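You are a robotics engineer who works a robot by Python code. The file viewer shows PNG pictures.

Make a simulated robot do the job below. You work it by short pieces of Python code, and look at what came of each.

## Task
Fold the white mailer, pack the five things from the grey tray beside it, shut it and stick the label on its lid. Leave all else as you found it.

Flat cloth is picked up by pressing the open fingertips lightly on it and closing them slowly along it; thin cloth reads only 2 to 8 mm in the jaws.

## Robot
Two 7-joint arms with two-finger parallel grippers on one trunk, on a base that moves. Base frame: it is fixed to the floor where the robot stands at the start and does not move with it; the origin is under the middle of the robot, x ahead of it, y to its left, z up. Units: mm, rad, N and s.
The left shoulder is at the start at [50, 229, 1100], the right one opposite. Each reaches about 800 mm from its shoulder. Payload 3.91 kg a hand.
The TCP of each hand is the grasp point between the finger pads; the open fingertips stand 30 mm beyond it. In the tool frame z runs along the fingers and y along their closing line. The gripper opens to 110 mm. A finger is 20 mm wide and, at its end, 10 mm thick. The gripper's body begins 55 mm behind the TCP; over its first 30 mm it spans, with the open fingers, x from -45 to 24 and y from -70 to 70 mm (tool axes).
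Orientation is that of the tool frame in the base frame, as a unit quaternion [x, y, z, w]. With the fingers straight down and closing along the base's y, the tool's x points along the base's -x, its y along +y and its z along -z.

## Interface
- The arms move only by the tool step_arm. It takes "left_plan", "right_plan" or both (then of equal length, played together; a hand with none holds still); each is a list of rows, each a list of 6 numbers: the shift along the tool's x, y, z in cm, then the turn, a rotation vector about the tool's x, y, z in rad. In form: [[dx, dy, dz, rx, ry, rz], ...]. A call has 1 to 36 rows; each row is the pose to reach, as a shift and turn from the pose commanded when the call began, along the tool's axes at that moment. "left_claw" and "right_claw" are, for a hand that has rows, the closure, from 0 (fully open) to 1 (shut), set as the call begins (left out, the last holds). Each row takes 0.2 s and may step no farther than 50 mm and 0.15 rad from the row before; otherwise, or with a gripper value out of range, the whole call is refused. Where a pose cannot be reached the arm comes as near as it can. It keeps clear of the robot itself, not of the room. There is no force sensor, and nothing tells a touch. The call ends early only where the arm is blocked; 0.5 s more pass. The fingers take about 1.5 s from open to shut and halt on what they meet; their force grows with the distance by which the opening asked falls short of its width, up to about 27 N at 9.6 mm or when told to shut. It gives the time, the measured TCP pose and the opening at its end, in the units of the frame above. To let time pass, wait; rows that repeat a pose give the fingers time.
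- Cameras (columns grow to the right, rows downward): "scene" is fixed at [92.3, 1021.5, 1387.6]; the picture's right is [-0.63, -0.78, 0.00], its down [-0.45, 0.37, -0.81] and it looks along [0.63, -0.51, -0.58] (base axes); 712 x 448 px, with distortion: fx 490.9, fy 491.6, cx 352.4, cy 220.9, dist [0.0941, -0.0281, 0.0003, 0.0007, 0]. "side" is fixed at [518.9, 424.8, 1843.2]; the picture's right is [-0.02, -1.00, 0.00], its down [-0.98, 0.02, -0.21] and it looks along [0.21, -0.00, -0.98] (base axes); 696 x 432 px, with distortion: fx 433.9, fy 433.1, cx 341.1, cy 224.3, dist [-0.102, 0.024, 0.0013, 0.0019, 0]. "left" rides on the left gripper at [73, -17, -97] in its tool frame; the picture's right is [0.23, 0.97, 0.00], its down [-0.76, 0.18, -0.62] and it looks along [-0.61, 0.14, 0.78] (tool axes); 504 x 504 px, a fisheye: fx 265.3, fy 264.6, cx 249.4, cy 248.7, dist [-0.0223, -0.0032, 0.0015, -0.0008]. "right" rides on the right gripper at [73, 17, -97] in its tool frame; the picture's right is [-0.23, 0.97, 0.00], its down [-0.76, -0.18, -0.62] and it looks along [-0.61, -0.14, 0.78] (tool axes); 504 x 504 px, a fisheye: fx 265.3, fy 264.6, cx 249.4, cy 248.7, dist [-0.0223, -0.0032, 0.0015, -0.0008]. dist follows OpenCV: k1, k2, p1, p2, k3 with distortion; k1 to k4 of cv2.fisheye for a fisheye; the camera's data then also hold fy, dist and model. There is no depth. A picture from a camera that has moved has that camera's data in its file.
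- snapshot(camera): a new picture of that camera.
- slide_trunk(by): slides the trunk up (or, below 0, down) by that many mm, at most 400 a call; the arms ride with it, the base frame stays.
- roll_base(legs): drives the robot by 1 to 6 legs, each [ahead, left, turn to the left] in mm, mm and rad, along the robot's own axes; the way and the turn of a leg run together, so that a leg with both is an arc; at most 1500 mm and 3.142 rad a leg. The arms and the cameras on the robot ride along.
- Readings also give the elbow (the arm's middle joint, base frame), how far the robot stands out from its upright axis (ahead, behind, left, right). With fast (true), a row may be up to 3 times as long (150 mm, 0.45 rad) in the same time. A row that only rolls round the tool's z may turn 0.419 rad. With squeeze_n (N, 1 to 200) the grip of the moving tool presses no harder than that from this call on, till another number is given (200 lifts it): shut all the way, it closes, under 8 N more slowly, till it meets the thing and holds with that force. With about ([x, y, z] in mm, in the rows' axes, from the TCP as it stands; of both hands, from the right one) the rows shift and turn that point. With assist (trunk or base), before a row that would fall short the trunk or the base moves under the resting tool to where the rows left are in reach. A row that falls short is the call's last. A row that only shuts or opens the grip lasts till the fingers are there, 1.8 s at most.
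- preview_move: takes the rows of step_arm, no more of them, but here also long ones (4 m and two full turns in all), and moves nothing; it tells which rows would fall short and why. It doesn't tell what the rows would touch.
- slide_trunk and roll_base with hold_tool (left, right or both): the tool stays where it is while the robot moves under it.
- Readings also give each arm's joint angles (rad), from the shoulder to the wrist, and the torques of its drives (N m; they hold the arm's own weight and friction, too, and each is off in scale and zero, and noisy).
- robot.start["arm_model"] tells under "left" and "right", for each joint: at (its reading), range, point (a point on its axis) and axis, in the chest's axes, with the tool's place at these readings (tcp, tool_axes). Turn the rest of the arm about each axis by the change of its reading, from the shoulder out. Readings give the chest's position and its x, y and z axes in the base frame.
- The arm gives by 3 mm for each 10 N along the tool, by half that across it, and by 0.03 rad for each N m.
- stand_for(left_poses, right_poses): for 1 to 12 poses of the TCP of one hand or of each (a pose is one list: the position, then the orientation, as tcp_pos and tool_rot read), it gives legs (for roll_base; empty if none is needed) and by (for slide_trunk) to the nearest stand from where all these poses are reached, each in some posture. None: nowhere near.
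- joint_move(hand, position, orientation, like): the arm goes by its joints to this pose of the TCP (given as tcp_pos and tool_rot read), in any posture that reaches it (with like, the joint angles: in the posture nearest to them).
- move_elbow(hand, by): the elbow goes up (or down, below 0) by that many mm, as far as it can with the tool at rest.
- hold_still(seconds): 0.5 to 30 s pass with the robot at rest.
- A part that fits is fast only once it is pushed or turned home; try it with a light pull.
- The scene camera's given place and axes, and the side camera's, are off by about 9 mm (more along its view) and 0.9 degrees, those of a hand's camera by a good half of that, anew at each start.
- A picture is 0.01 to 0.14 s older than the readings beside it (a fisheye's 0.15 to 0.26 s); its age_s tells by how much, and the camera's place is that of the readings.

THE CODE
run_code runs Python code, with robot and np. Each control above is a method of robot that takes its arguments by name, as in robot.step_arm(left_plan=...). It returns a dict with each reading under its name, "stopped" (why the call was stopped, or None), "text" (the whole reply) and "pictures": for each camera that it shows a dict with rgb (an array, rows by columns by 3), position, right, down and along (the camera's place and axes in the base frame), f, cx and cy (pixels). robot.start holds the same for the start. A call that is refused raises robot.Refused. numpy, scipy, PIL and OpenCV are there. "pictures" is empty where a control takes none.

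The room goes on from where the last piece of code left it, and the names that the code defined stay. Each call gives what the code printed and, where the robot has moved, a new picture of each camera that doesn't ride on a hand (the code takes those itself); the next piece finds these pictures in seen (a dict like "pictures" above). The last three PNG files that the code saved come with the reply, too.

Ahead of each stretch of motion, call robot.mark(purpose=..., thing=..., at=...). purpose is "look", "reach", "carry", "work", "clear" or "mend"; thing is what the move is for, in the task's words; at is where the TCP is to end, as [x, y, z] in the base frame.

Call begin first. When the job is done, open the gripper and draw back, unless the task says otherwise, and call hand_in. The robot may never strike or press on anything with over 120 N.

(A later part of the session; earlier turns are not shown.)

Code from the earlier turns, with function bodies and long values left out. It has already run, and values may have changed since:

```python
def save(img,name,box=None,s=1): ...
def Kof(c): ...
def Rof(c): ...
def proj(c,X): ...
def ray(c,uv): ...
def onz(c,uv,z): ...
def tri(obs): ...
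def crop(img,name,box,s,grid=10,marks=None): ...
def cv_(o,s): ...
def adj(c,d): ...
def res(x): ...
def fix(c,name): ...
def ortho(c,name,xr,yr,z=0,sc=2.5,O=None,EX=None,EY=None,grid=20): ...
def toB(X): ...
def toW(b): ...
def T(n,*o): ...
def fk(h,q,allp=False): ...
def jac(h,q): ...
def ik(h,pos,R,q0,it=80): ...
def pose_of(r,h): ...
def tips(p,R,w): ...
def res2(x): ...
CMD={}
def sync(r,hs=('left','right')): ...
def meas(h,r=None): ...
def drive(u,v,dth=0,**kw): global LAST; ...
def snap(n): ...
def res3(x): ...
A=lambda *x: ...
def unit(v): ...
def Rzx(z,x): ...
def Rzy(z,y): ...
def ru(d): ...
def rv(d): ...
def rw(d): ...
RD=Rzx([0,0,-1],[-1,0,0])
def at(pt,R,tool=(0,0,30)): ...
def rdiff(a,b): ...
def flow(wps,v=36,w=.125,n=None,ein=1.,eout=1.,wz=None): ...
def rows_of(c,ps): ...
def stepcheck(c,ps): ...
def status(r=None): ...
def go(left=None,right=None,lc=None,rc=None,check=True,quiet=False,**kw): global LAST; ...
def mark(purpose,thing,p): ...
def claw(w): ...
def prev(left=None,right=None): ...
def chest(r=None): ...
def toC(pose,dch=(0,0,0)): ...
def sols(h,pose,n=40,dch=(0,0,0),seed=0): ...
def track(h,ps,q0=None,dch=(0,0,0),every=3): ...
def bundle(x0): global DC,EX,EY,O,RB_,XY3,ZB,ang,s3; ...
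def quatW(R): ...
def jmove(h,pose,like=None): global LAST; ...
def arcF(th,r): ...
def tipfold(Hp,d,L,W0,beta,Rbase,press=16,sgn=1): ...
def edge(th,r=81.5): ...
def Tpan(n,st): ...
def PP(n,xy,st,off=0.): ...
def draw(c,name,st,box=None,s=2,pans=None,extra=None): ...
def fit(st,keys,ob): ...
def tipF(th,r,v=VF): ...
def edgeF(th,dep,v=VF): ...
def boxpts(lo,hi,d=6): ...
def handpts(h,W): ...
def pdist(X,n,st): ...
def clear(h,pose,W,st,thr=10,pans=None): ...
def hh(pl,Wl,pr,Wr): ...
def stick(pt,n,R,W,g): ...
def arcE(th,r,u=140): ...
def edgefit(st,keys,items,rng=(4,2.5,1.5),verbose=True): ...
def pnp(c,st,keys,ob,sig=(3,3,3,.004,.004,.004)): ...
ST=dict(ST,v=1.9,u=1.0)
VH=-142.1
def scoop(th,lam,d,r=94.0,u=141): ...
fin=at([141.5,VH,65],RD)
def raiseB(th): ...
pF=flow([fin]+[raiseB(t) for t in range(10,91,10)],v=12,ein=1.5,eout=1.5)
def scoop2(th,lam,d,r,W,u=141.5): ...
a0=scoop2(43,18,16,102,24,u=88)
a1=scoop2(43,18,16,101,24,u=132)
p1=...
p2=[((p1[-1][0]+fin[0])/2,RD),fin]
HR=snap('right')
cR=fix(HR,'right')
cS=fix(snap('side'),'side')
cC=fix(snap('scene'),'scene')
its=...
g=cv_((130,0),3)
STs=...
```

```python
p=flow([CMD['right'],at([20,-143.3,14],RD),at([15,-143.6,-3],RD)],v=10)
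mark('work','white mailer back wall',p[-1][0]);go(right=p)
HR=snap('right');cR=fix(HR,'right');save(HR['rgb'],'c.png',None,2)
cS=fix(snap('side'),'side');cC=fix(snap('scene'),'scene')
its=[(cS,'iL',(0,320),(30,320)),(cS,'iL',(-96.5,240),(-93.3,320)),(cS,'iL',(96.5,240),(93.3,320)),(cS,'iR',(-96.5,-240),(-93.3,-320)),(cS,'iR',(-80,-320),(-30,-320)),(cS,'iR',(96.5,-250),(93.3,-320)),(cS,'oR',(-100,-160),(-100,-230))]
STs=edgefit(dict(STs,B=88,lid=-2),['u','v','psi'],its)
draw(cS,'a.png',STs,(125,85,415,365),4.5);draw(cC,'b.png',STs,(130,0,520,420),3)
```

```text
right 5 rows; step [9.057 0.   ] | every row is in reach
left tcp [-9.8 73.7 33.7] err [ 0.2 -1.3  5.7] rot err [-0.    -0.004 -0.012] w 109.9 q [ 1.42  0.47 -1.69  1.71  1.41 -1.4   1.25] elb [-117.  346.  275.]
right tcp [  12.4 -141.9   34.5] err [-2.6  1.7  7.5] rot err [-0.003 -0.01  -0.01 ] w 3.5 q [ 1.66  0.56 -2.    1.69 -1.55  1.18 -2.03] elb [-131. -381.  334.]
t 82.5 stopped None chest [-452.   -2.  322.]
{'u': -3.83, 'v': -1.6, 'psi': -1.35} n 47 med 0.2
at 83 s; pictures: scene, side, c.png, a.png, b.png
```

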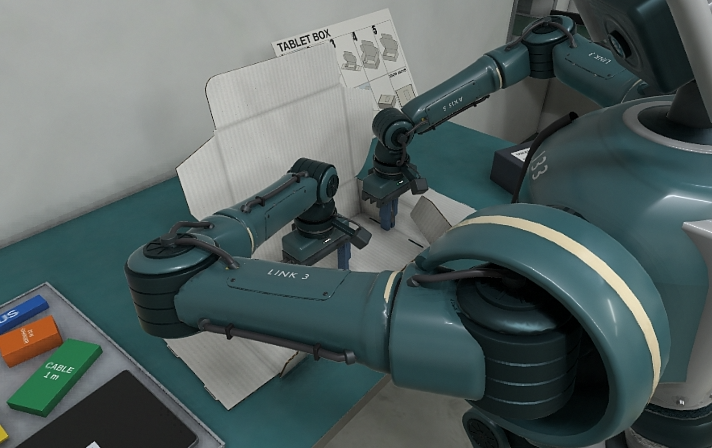

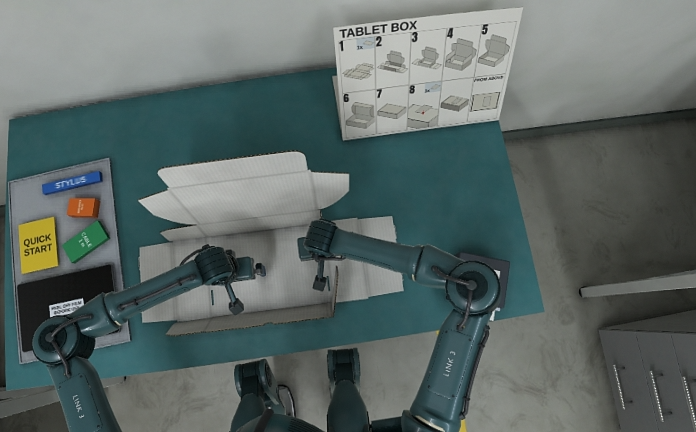

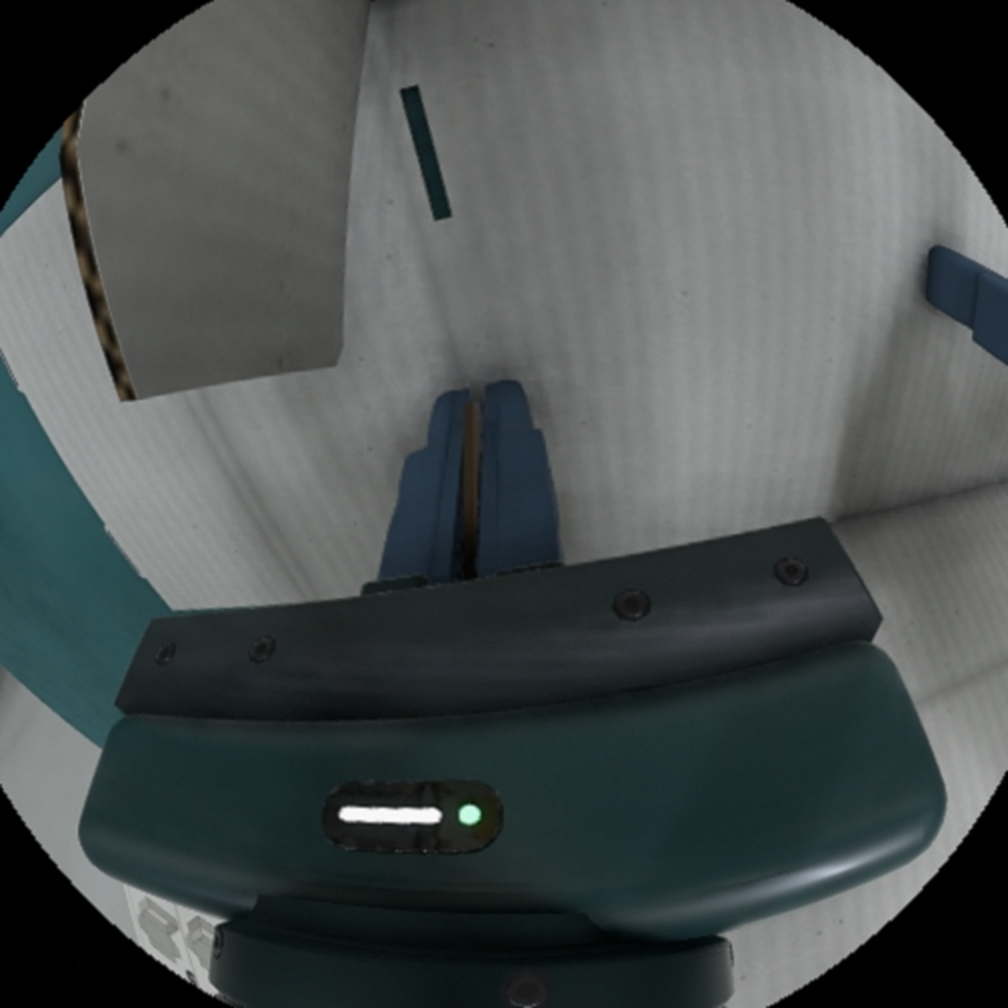

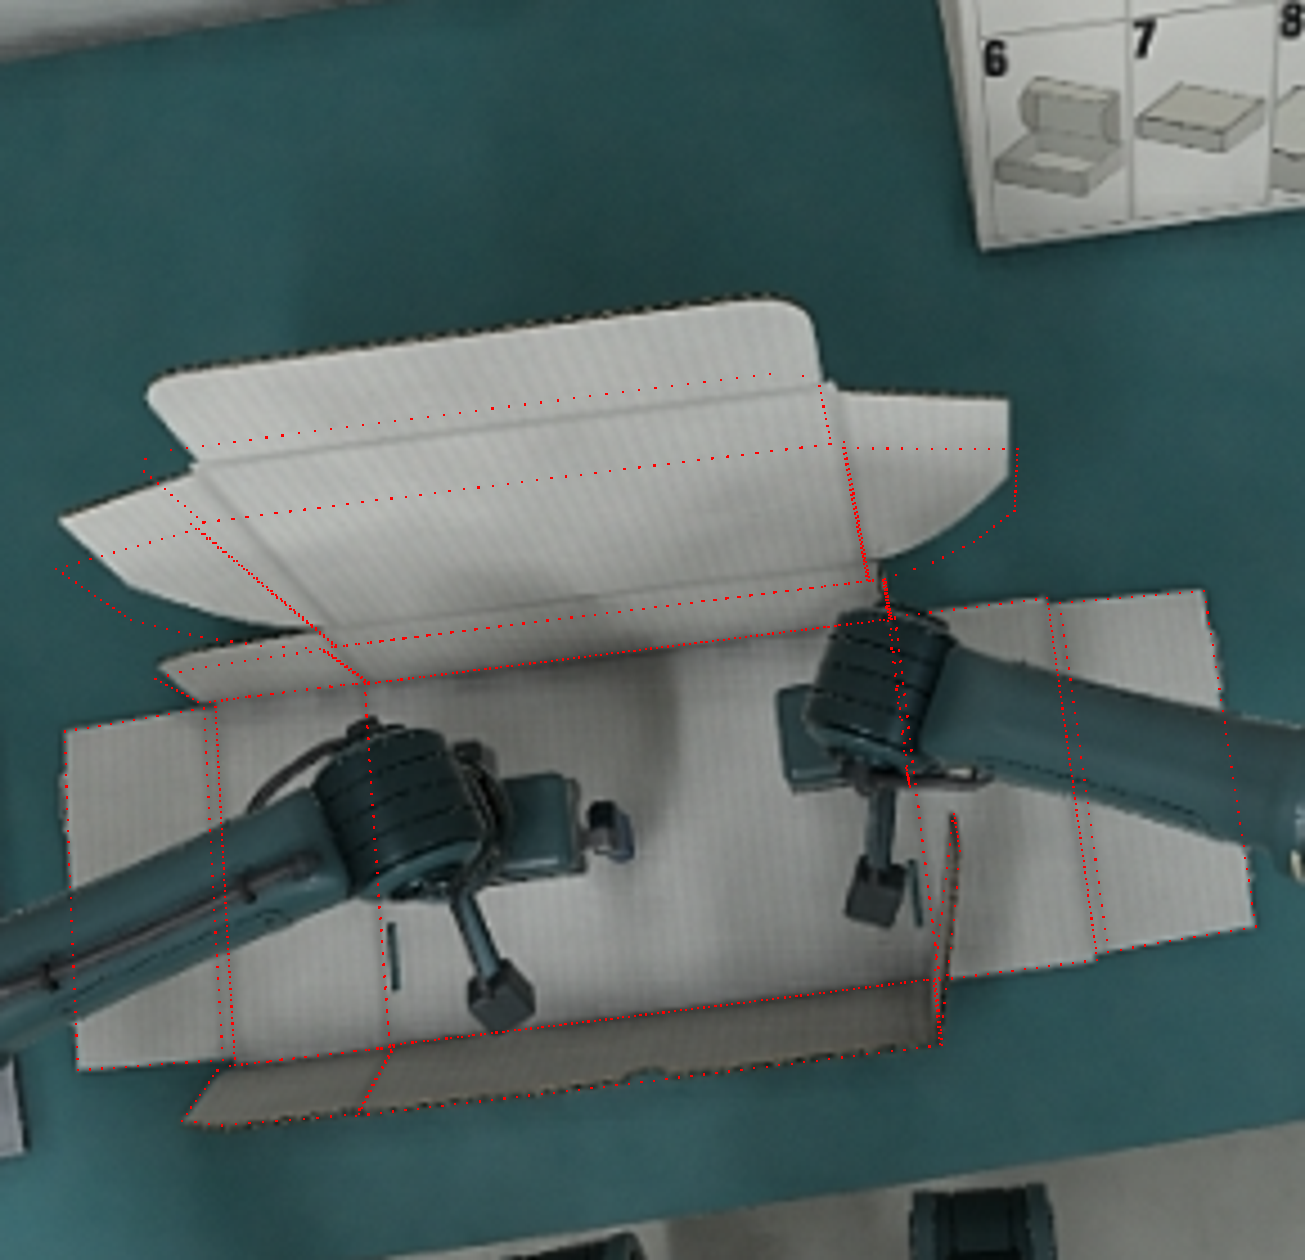

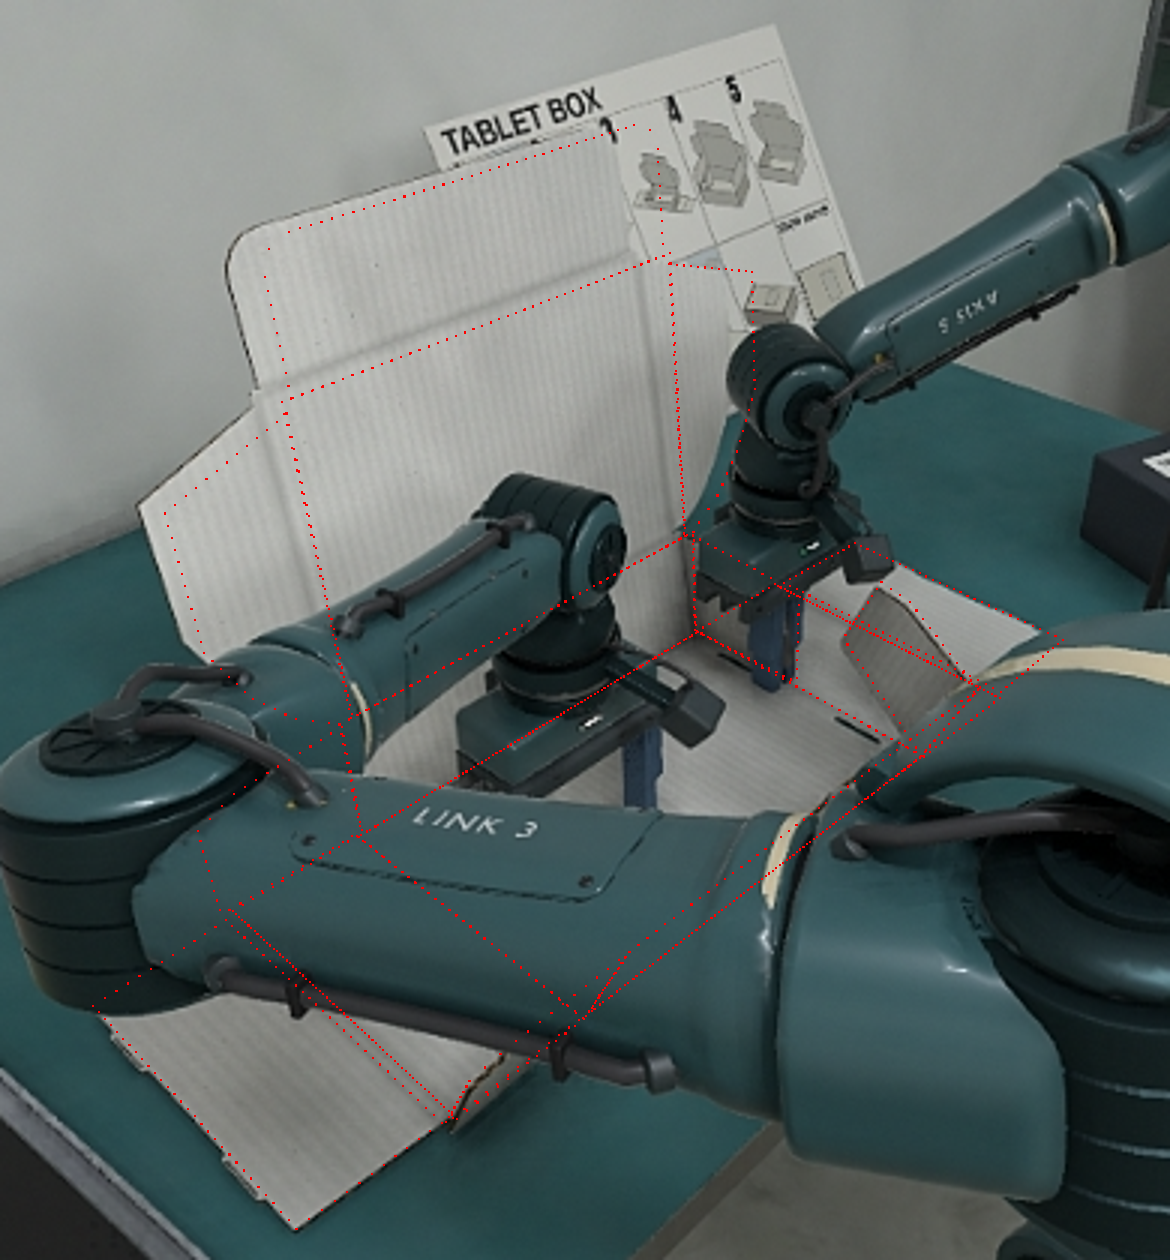

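```python
STs=fit(STs,['B','lid'],[(cC,'lid',(376.5,138),g(254,392)),(cC,'dL',(344.4,211.3),g(137,503)),(cS,'dL',(344.4,211.3),cv_((125,85),4.5)(60,521)),(cS,'dR',(344.4,-211.3),cv_((125,85),4.5)(1008,401)),(cS,'eBL',(164.3,240.4),cv_((125,85),4.5)(157,667))])
def toCmd(s_): return dict(s_,v=s_['v']+2.3)
ST=toCmd(STs);print(ST)
def cstick(pt,n,R,W=0):
    nt=R.T@n;sup=abs(nt[0])*10+abs(nt[1])*(W/2+10)
    nh=unit(R@A(nt[0],nt[1],0));return at(np.array(pt)+nh*sup/max(np.hypot(nt[0],nt[1]),.3),R,(0,0,30))
def earpose(name,s_,a_,b_,R,gap=0):
    g_=1 if name[-1]=='L' else -1;sx=1 if name[1]=='B' else -1
    T_=Tpan(name,s_);pt=PP(name,(sx*(99+a_),g_*(145+b_)),s_,-1.4-gap);return cstick(pt,-T_[:3,2],R)
wB=[];sB=[]
for e_,ln,lu,a_,b_,gap in[(0,40,0,42,76,9),(15,39,0,40,72,0),(45,34,0,34,70,0),(80,26,3,30,70,0),(115,20,9,28,70,0),(148,16,16,28,70,0)]:
    s_=dict(ST,eBL=e_);ps=earpose('eBL',s_,a_,b_,rv(-lu)@ru(-ln)@RD,gap);wB.append(ps);sB.append(s_)
    print(e_,ps[0].round(),clear('left',ps,0,s_),round(hh(ps,0,CMD['right'],3)))
wA=[CMD['left'],at([-8,80,50],RD),at([15,170,75],ru(-15)@RD),at([75,262,70],ru(-33)@RD),(wB[0][0]+[3,38,14],wB[0][1]),(wB[0][0]+[2,10,3],wB[0][1])]
pA=flow(wA+[wB[0]],v=36,eout=.5)
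for ps in pA: print(clear('left',ps,60,ST),end='|')
pB=flow(wB,v=24,ein=.3);prev(pA+pB)
```

```text
{'B': 82.2, 'lid': -1.5} res 1.2
{'u': -3.83, 'v': 0.6999999999999997, 'psi': -1.35, 'F': 65, 'eFR': 77, 'eBR': 90, 'B': 82.2, 'lid': -1.5, 'tuck': 0.1, 'dL': -0.1}
0 [127. 239.  65.] f+:eBL 6, f-:eBL 6 297
15 [100. 235.  65.] f+:eBL 3, f-:eBL 0 288
45 [ 67. 219.  62.] f+:eBL 6, f-:eBL -0 266
80 [ 36. 182.  63.] f+:eBL 9, f-:eBL -0 217
115 [ 29. 138.  61.] f+:eBL 8, f-:eBL -0 165
148 [ 44. 100.  57.] f+:eBL 4, f-:eBL -0 122
f+:base 9, f-:base 9||||||||||f-:eBL 8|f-:eBL 5|left 22 rows; step [33.601  0.104] | every row is in reach
at 83 s; pictures: scene, side
```

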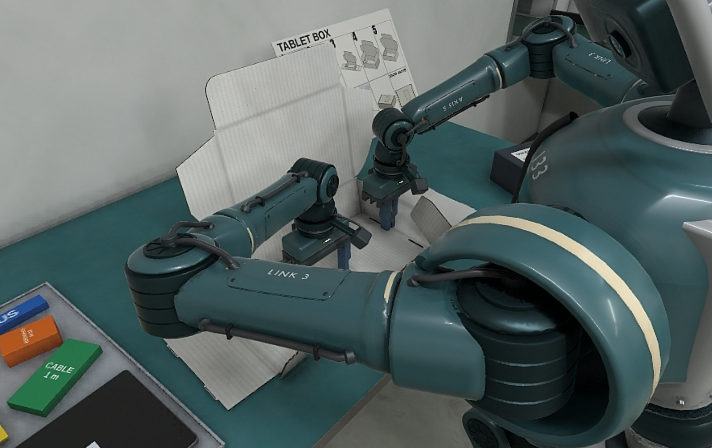

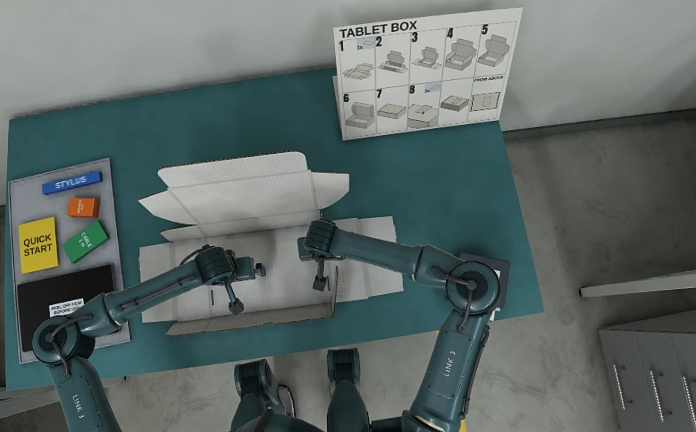

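```python
wF=[]
for e_,F_,ln,lu,a_,b_,gap in[(0,65,14,16,42,74,12),(12,70,13,13,42,72,0),(40,75,11,8,36,70,0),(75,74,9,3,26,70,0),(110,70,9,0,22,70,0),(143,66,9,0,20,70,0)]:
    s_=dict(ST,eBL=75,eFL=e_,F=F_);ps=earpose('eFL',s_,a_,b_,rv(-lu)@ru(-ln)@RD,gap);wF.append(ps)
    print(e_,ps[0].round(),clear('left',ps,0,s_),round(hh(ps,0,CMD['right'],3)))
wC=[pB[-1],(wB[-2][0]+[-4,4,0],wB[-2][1]),at([10,185,42],rv(-8)@ru(-20)@RD),at([-55,255,45],rv(-12)@ru(-17)@RD),(wF[0][0]+[12,52,4],wF[0][1]),(wF[0][0]+[-2,20,1],wF[0][1]),wF[0]]
pC=flow(wC,v=34,eout=.4)
for ps in pC: print(clear('left',ps,0,dict(ST,eBL=100)),end='|')
pD=flow(wF,v=24,ein=.3)
edgeL=PP('iL',(-11,320),ST);print(edgeL,PP('oL',(-11,233),ST))
RW=rw(ST['psi'])@RD;NL=(0,55,30)
hov=at(edgeL*[1,1,0]+[0,3,30],ru(-1.4)@RW,NL)
wE=[pD[-1],(wF[-2][0]+[6,0,6],wF[-2][1]),at([-12,165,62],ru(-7)@RD),at([-9,230,60],ru(-4)@RD),hov]
pE=flow(wE,v=30,eout=1.5)
print()
for i,ps in enumerate(pE): print(clear('left',ps,min(110,15*i),dict(ST,eBL=75,eFL=72)),end='|')
prev(pA+pB+pC+pD+pE)
```

```text
0 [-146.  231.   59.] f+:eFL 8, f-:eFL 7 283
12 [-117.  228.   71.] f+:eFL 1, f-:eFL -1 266
40 [-79. 217.  74.] f+:eFL 7, f-:eFL -0 239
75 [-46. 182.  73.] f+:eFL 10, f-:eFL -1 196
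110 [-41. 141.  73.] f+:eFL 9, f-:eFL -0 154
143 [-58. 105.  66.] f+:eFL 5, f-:eFL -0 121
f+:eBL -1, f-:eBL 9|f+:eBL -1, f-:eBL -1|||||||||f+:eFL 8, f-:eFL 7|[ -7.288 320.87    1.8  ] [ -9.338 233.894   1.8  ]

||f+:eFL -1||f-:eFL 9|f-:eFL 6||||left 52 rows; step [33.601  0.104] | every row is in reach
at 83 s; pictures: scene, side
```

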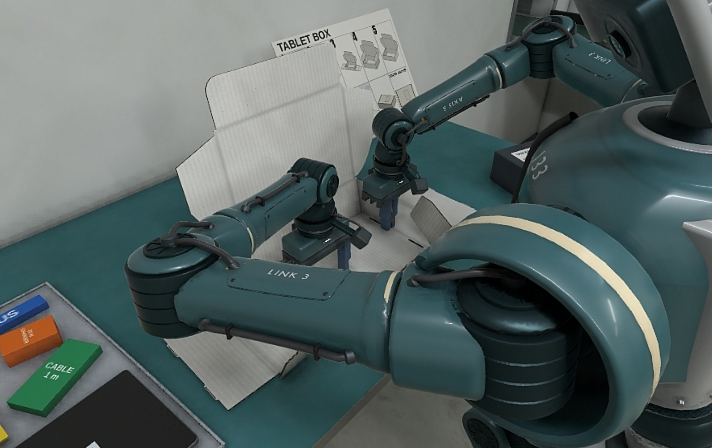

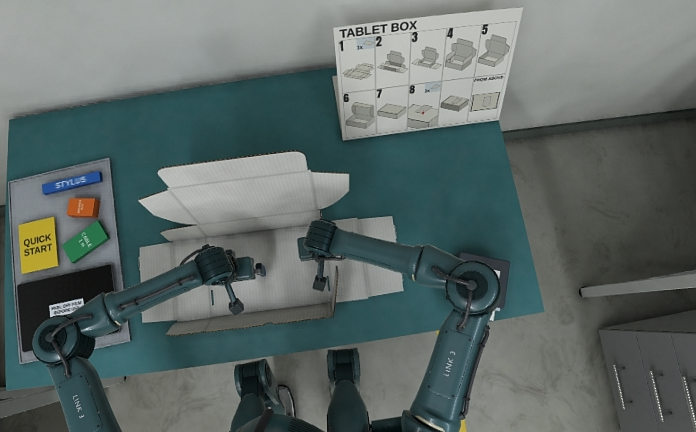

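```python
mark('reach','white mailer back left ear',pA[-1][0]);go(left=pA,right=[CMD['right']],lc=1,rc=1,squeeze_n=200,check=False)
mark('work','white mailer back left ear',pB[-1][0]);go(left=pB,check=False,quiet=True)
mark('reach','white mailer front left ear',pC[-1][0]);go(left=pC,check=False)
cS=fix(snap('side'),'side');cC=fix(snap('scene'),'scene')
draw(cS,'a.png',dict(STs,eBL=75),(125,125,415,365),5);draw(cC,'b.png',dict(STs,eBL=75),(130,0,520,420),3)
```

```text
left tcp [125.1 240.5  64.8] err [-1.9  1.7  0.3] rot err [-0.001 -0.    -0.004] w 0.1 q [ 1.25  0.73 -1.34  0.99  2.07 -1.32  0.11] elb [-166.  416.  248.]
right tcp [  12.5 -142.    34.4] err [-2.5  1.6  7.4] rot err [-0.001 -0.01  -0.016] w 2.4 q [ 1.66  0.56 -2.    1.69 -1.55  1.18 -2.02] elb [-131. -381.  334.]
t 86.0 stopped None chest [-452.   -1.  322.]
left tcp [-145.8  232.4   58.1] err [-0.2  1.9 -1. ] rot err [ 0.003 -0.003  0.005] w 0.1 q [ 1.23  1.44 -1.63  2.51  1.06 -1.04  1.14] elb [-345.  531.  302.]
right tcp [  12.6 -142.    34.4] err [-2.4  1.6  7.4] rot err [-0.001 -0.01  -0.016] w 2.4 q [ 1.66  0.56 -2.01  1.69 -1.54  1.18 -2.03] elb [-128. -384.  339.]
t 91.4 stopped None chest [-453.   -2.  322.]
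at 91 s; pictures: scene, side, a.png, b.png
```

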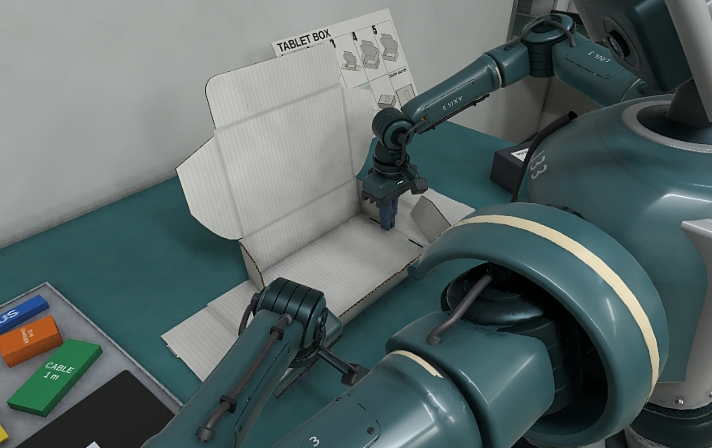

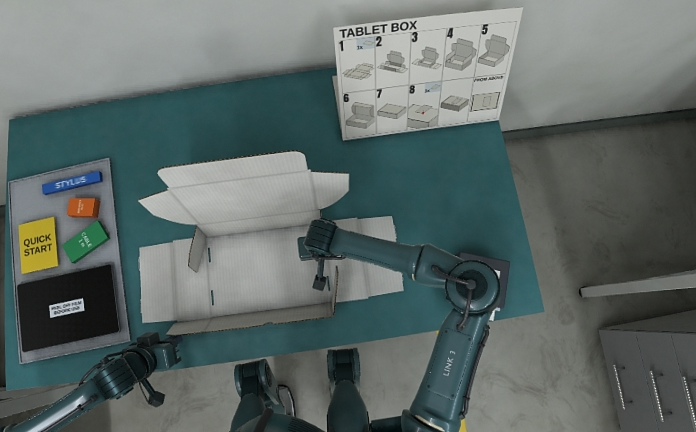

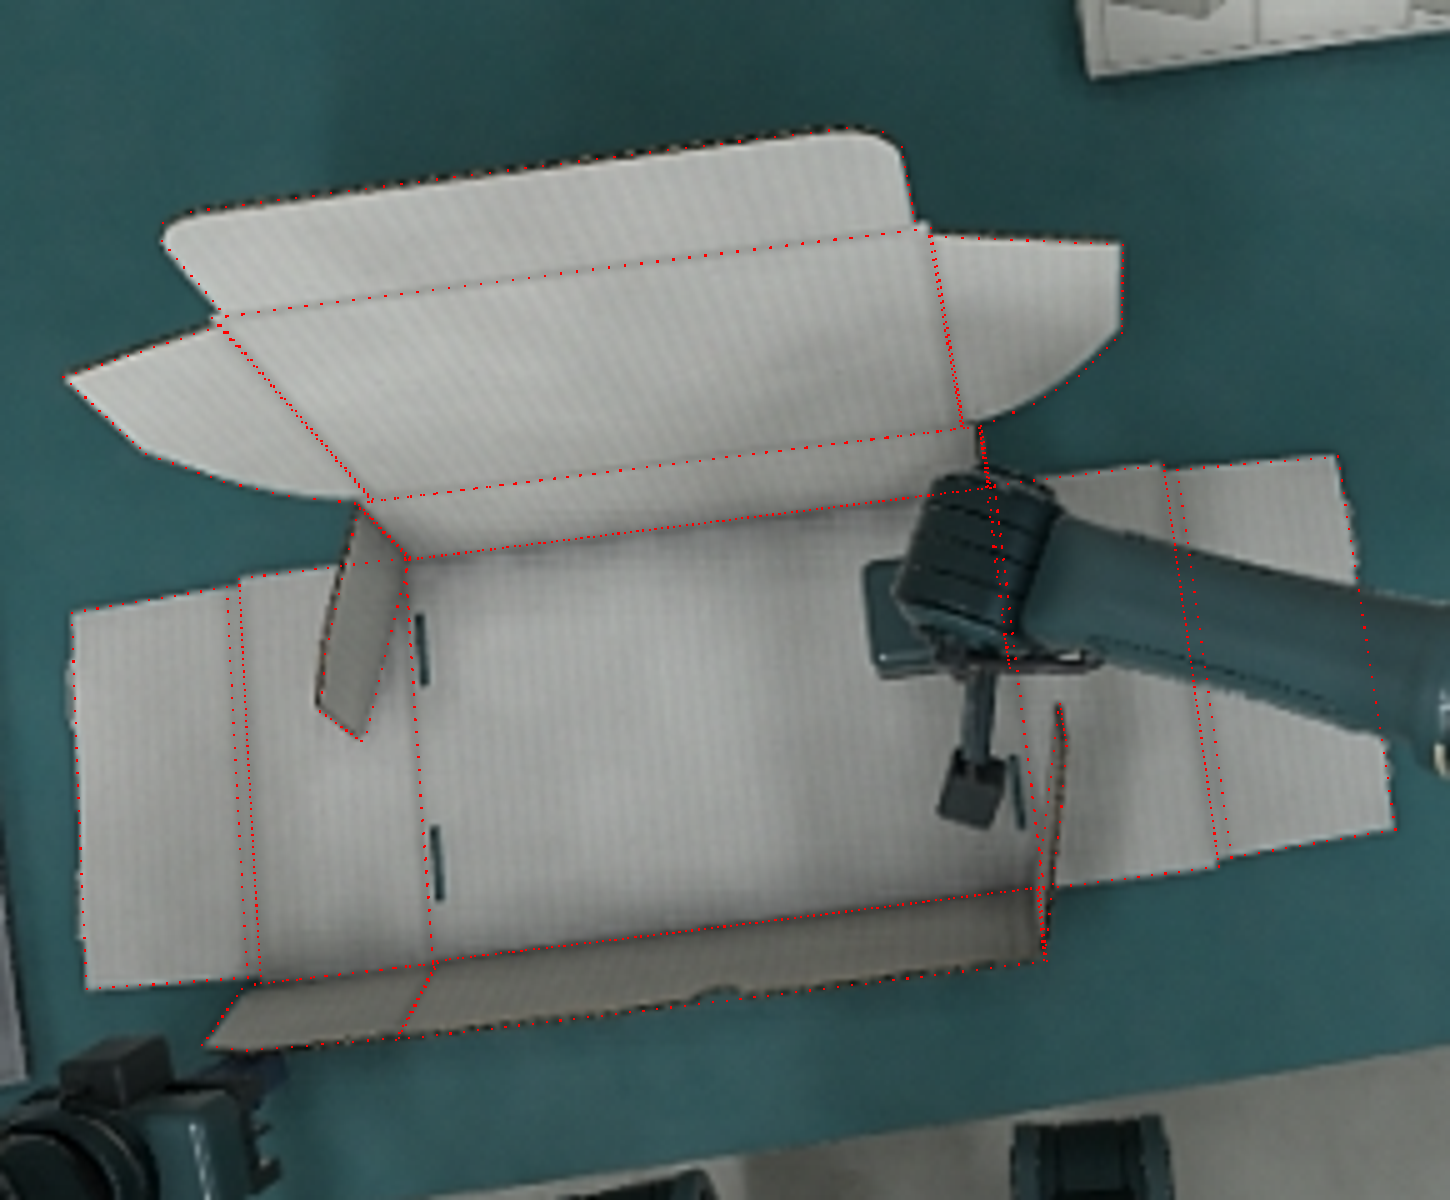

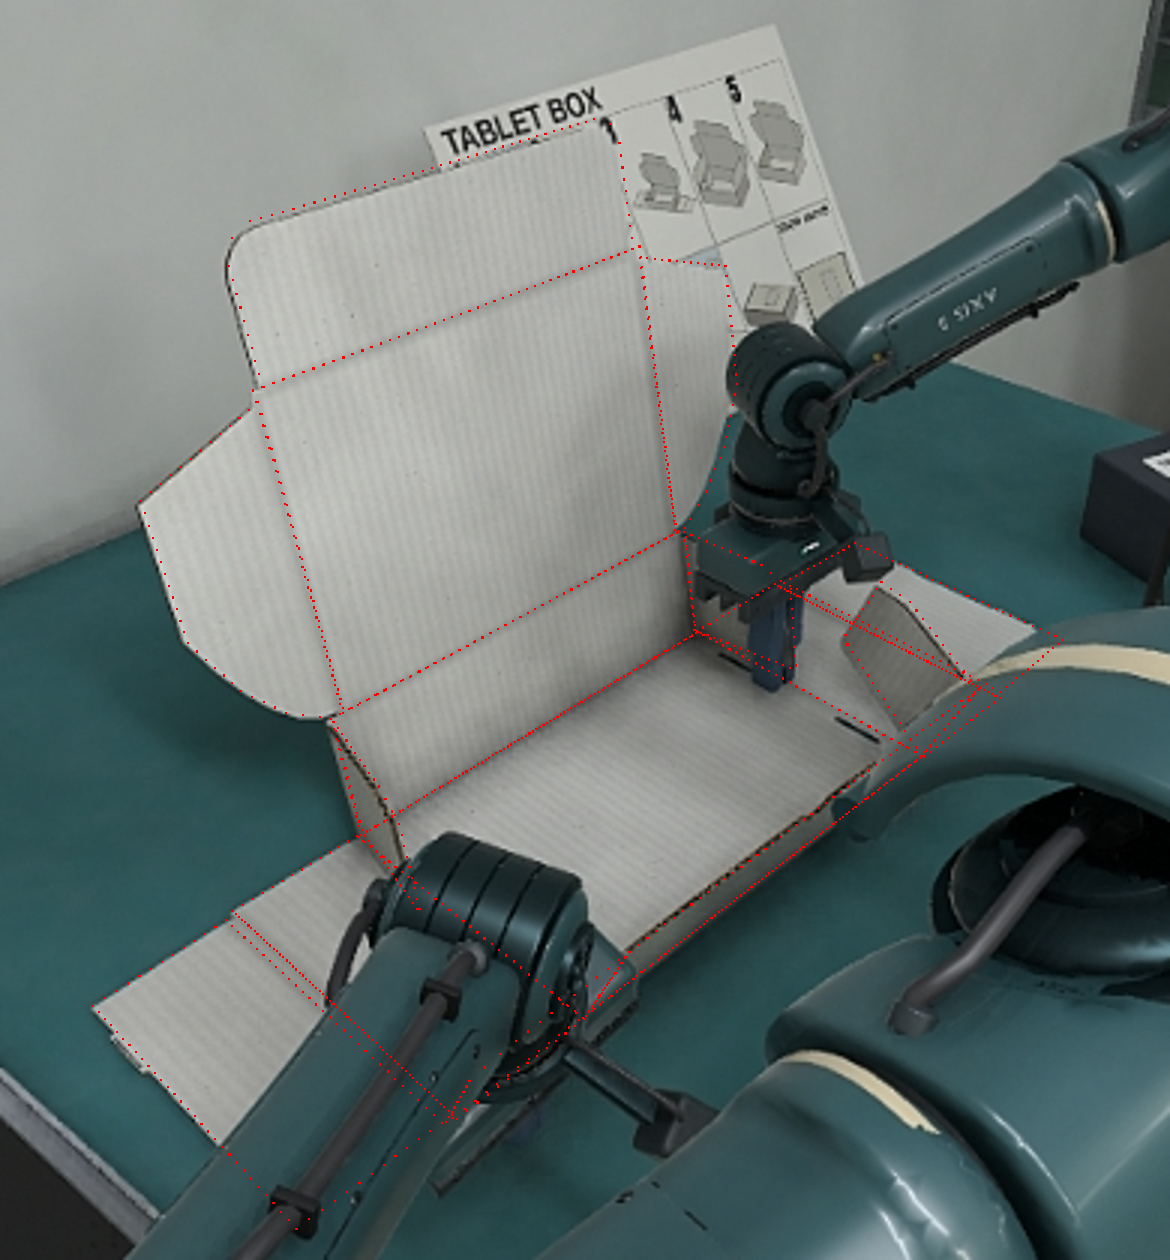

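```python
mark('work','white mailer front left ear',pD[-1][0]);go(left=pD,quiet=True)
mark('reach','white mailer left side flap',hov[0]);go(left=pE,lc=0)
STs.update(eBL=75,eFL=72)
HL=snap('left');cL=fix(HL,'left');cS=fix(snap('side'),'side');cC=fix(snap('scene'),'scene')
draw(cS,'a.png',STs,(125,125,415,365),5);draw(cL,'b.png',toCmd(STs));ortho(cL,'c.png',(-110,90),(180,380),z=2.7,sc=6,grid=10)
```

```text
left 10 rows; step [21.587  0.052] | every row is in reach
left 9 rows; step [26.231  0.03 ] | every row is in reach
left tcp [ -6.8 269.7  59.6] err [ 1.8  0.  -1.7] rot err [ 0.002 -0.002 -0.002] w 109.9 q [ 1.4   1.02 -1.6   1.84  1.46 -1.41  0.8 ] elb [-225.  480.  293.]
right tcp [  12.7 -142.    34.4] err [-2.3  1.6  7.4] rot err [-0.001 -0.01  -0.016] w 2.4 q [ 1.66  0.56 -2.01  1.68 -1.54  1.17 -2.03] elb [-129. -378.  341.]
t 96.0 stopped None chest [-453.   -3.  323.]
at 96 s; pictures: scene, side, a.png, b.png, c.png
```

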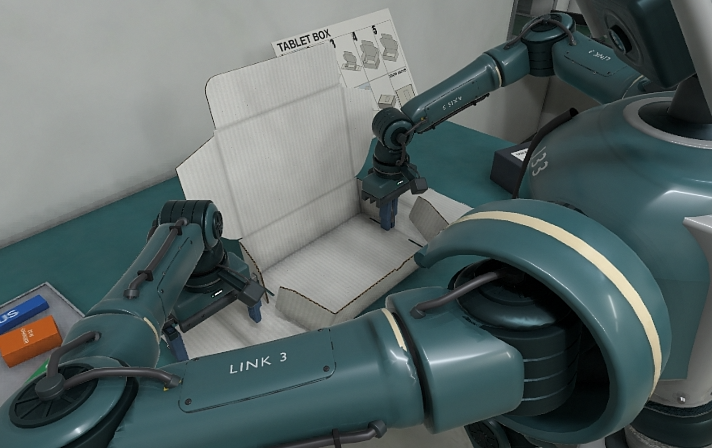

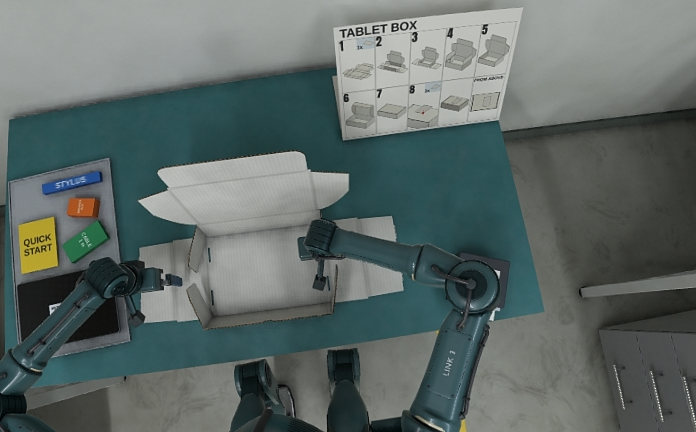

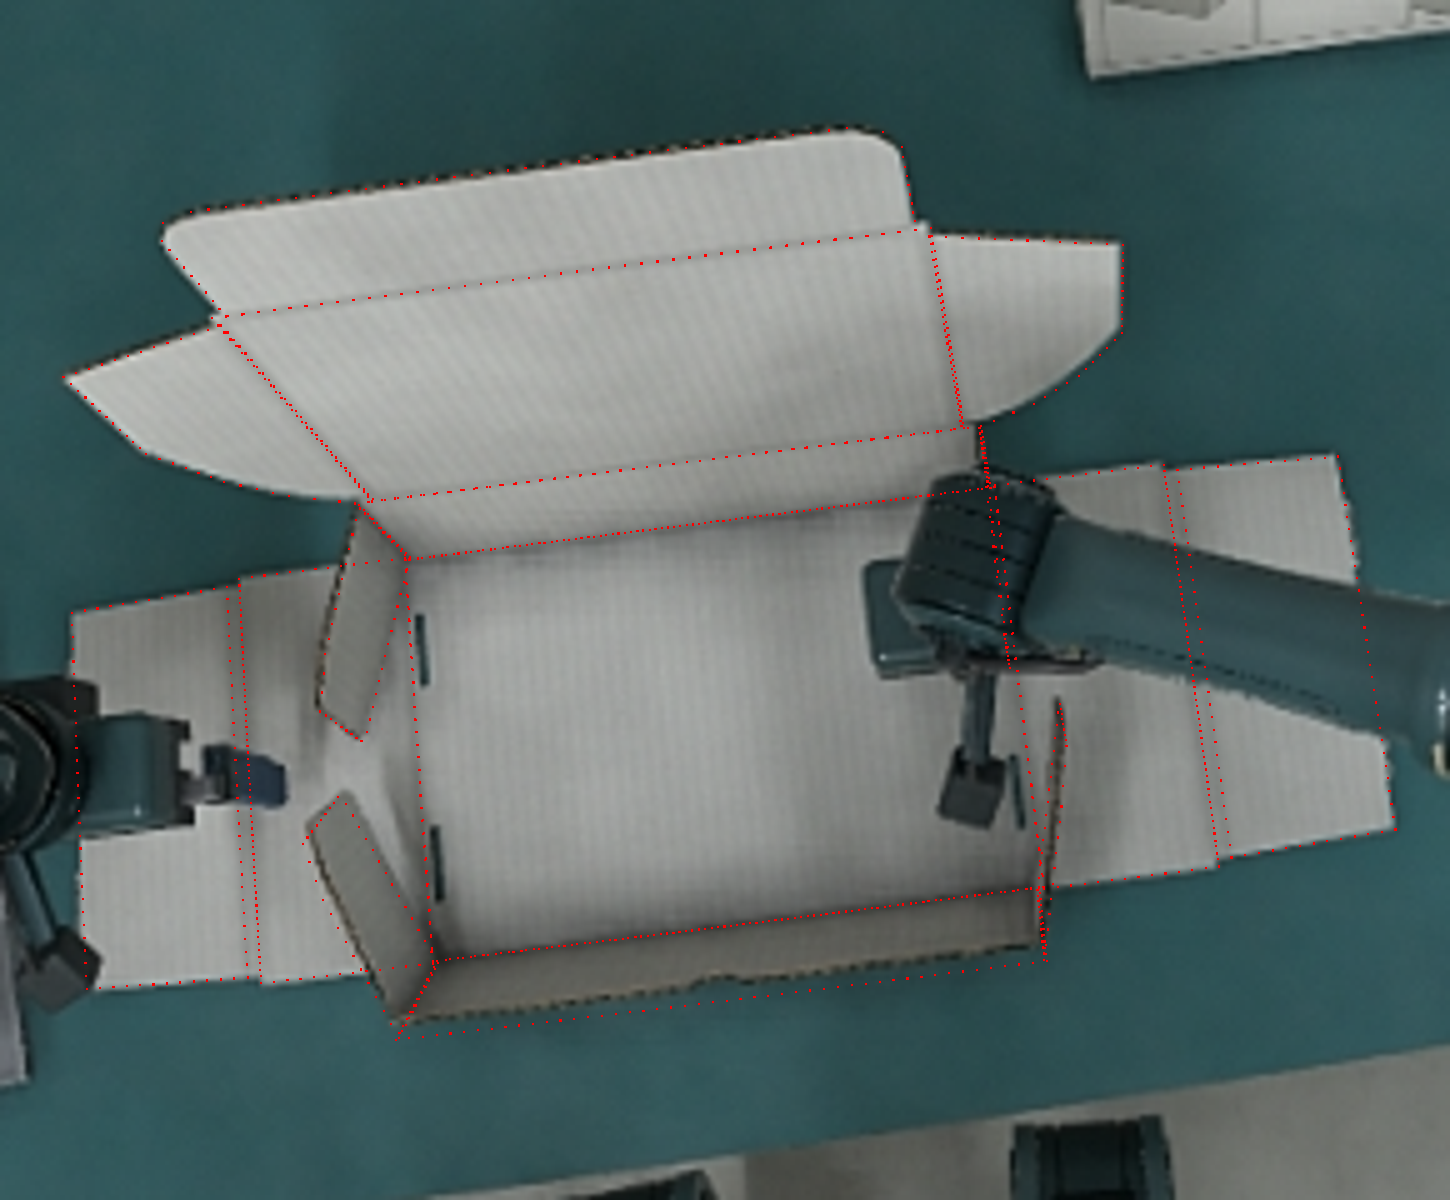

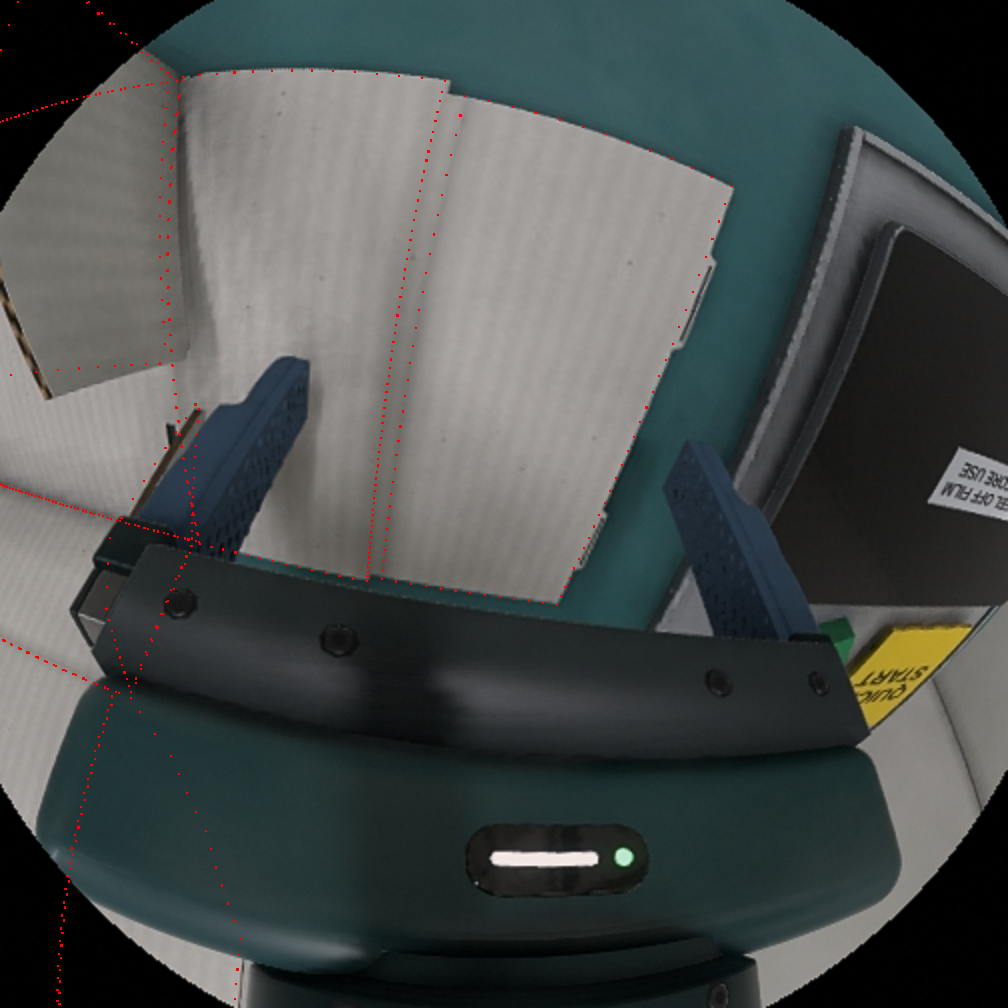

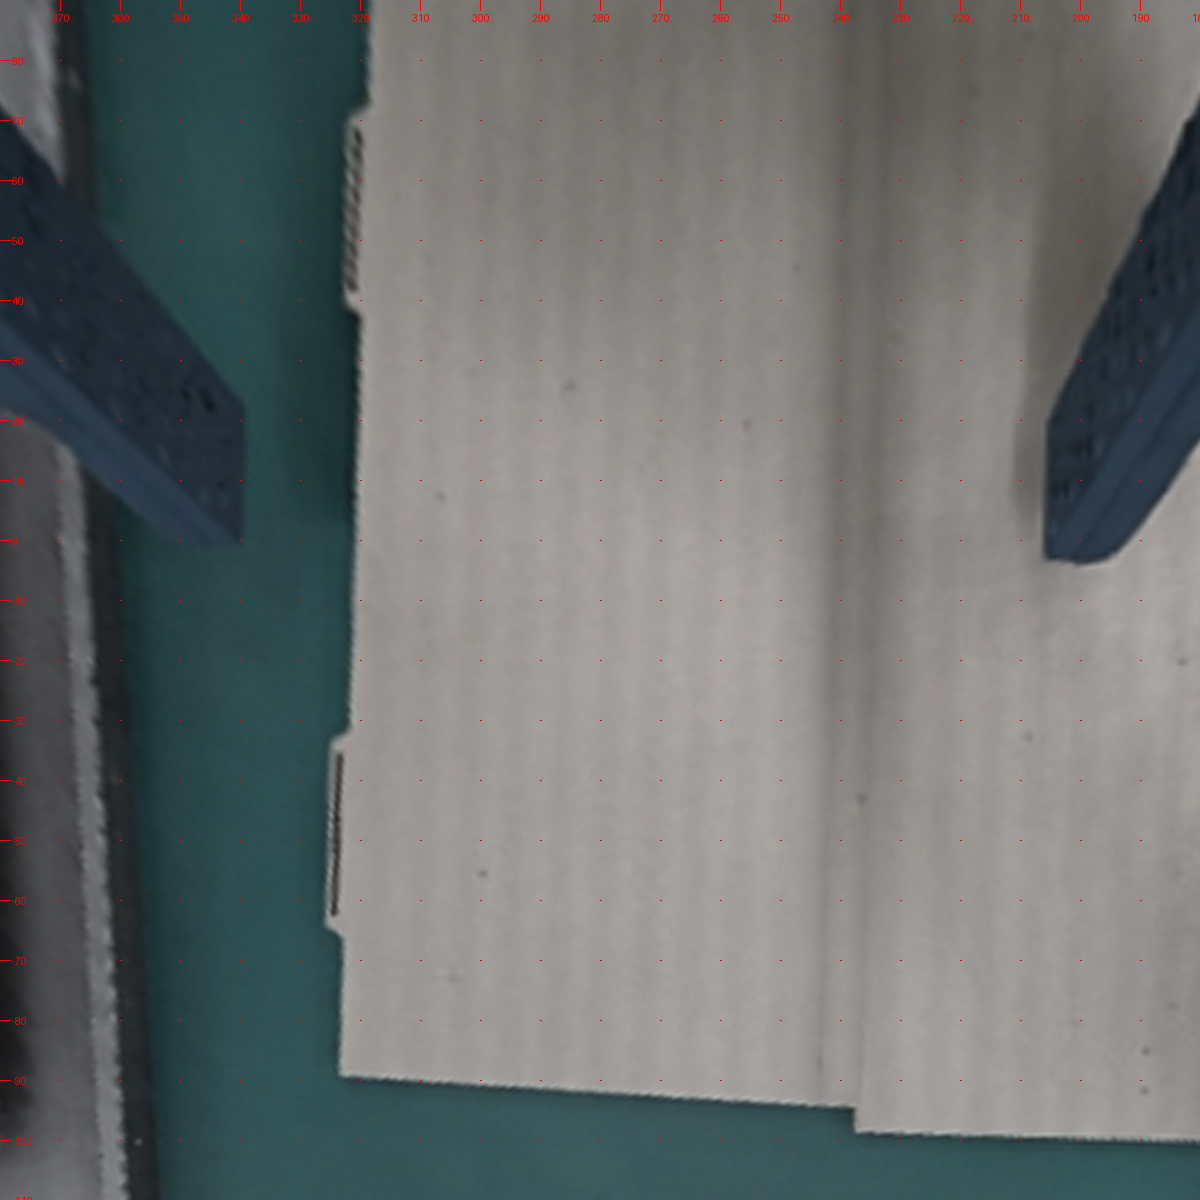

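```python
STs.update(F=69.5);ST=toCmd(STs)
dW=rw(ST['psi'])@A(0,-1,0)
Hw=PP('iL',(-12,236.3),ST)*[1,1,0]+[0,.2,0];Lw=83.7;print(Hw,Hw-dW*Lw)
land=tipfold(Hw-dW*.9,dW,Lw,109.8,-1.4,RW,press=14)[0];print((land[0]+land[1]@NL).round(1))
pA=[(land[0]+[0,.8,19],land[1]),(land[0]+[0,.2,7],land[1]),land]
out=[tipfold(Hw,dW,Lw,107.5,b_,RW,press=15) for b_ in(-1.3,1,5,11,17,23,29,34)]
pB=[o[0] for o in out]
for o in out: print(round(o[1],1),round(o[2]),clear('left',(o[0][0]+[0,0,4],o[0][1]),o[1],ST,thr=8,pans=['eFL','eBL','F','B','dL','lid']))
prev(pA+pB)
```

```text
[-10.259 237.417   0.   ] [ -8.288 321.094   0.   ]
[ -8.2 322.9  -1.5]
107.5 -1 f+:table 1, f-:table 1
107.4 2 f+:table 6, f-:table 1
107.1 8 f-:table 1
106.2 16 f-:table 1, body:eFL 2
104.9 25 f-:table 2, f-:eFL 4, body:eFL -1, body:eBL 4
103.0 33 f-:table 2, f-:eFL -0, body:eFL -1, body:eBL 4
100.8 41 f-:table 2, f-:eFL -1, body:eFL 0, body:eBL 4
98.6 48 f-:table 3, f-:eFL -1, body:eFL -0, body:eBL 4
left 11 rows; step [14.088  0.103] | every row is in reach
at 96 s; pictures: scene, side
```

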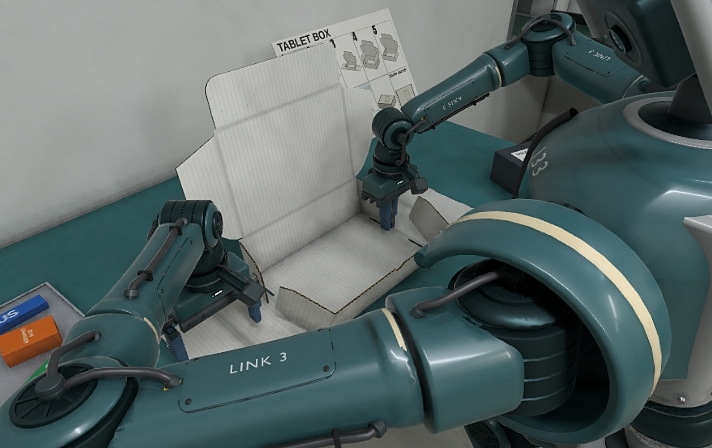

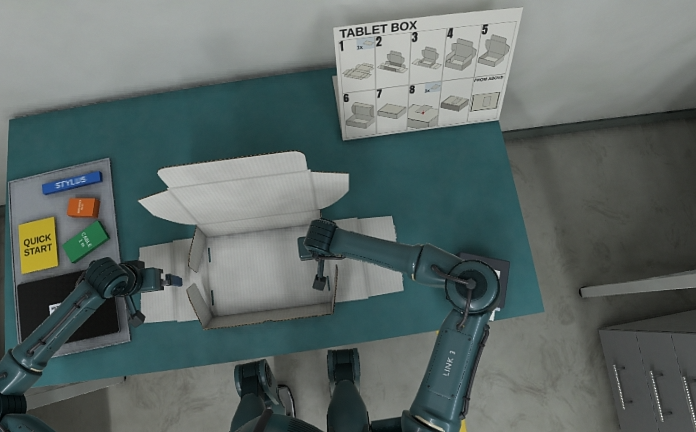

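```python
pB=pB[:-1];N30=(0,15,30)
uW=-8.5
def wp(v,w,lam): return at([uW,v,w],rw(ST['psi'])@ru(-lam)@RD,N30)
n0=pB[-1][0]+pB[-1][1]@A(0,50,30);print(n0)
wC=[pB[-1],(pB[-1][0]+[0,26,12],rw(ST['psi'])@ru(17)@RD),wp(312,52,0),wp(329,36,17),wp(327,7,26)]
pC=flow(wC,v=25,w=.13,ein=.5)
for i,ps in enumerate(pC): print((ps[0]+ps[1]@N30).round(),clear('left',ps,max(30,100-15*i),dict(ST,sL=6,iL=6),thr=5,pans=['iL','oL','eFL','eBL']),end='|')
if prev(pA+pB+pC):
    mark('reach','white mailer left side flap',land[0]);go(left=pA,check=False)
    mark('work','white mailer left side flap',pB[-1][0]);go(left=pB,lc=claw(92),squeeze_n=13,check=False)
    H1=snap('left');save(H1['rgb'],'b.png',None,1.5)
    mark('reach','white mailer left side flap',pC[-1][0]);go(left=pC,lc=claw(30),squeeze_n=200,check=False)
    HL=snap('left');cL=fix(HL,'left');draw(cL,'a.png',dict(ST,sL=6,iL=6))
```

```text
[ -8.757 301.181  54.391]
[-10. 281.  40.] body:eFL -1|[-10. 292.  43.] |[ -9. 300.  48.] |[ -9. 308.  52.] |[ -8. 316.  51.] |[ -8. 325.  45.] |[ -8. 329.  36.] |[ -9. 328.  17.] |[ -8. 327.   7.] f+:table 2, f-:iL 3|left 19 rows; step [19.013  0.119] | every row is in reach
left tcp [ -9.8 268.7  33.4] err [-0.3  1.   5.1] rot err [-0.013 -0.001 -0.008] w 108.9 q [ 1.41  1.   -1.67  1.82  1.43 -1.36  0.81] elb [-221.  476.  287.]
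right tcp [  12.7 -142.    34.4] err [-2.3  1.6  7.4] rot err [-0.001 -0.01  -0.016] w 2.4 q [ 1.67  0.56 -2.01  1.69 -1.53  1.18 -2.03] elb [-133. -377.  336.]
t 97.0 stopped None chest [-453.   -2.  319.]
left tcp [ -9.9 243.3  58.4] err [0.2 0.4 3. ] rot err [-0.007  0.001  0.004] w 94.2 q [ 1.5   0.68 -1.78  1.81  1.24 -1.8   1.13] elb [-148.  406.  297.]
right tcp [  12.8 -142.    34.4] err [-2.2  1.6  7.4] rot err [-0.001 -0.008 -0.016] w 2.4 q [ 1.67  0.56 -2.01  1.69 -1.53  1.18 -2.03] elb [-129. -384.  335.]
t 98.7 stopped None chest [-453.   -3.  318.]
left tcp [ -7.8 328.8  41.9] err [0.7 2.1 1.4] rot err [ 0.005 -0.004 -0.003] w 30.3 q [ 1.25  1.22 -1.52  1.62  1.89 -1.18  0.25] elb [-277.  509.  284.]
right tcp [  12.8 -142.    34.4] err [-2.2  1.6  7.4] rot err [ 0.001 -0.008 -0.014] w 2.4 q [ 1.66  0.56 -2.01  1.68 -1.54  1.17 -2.03] elb [-129. -381.  342.]
t 101.0 stopped None chest [-451.   -2.  325.]
at 101 s; pictures: scene, side, b.png, a.png
```

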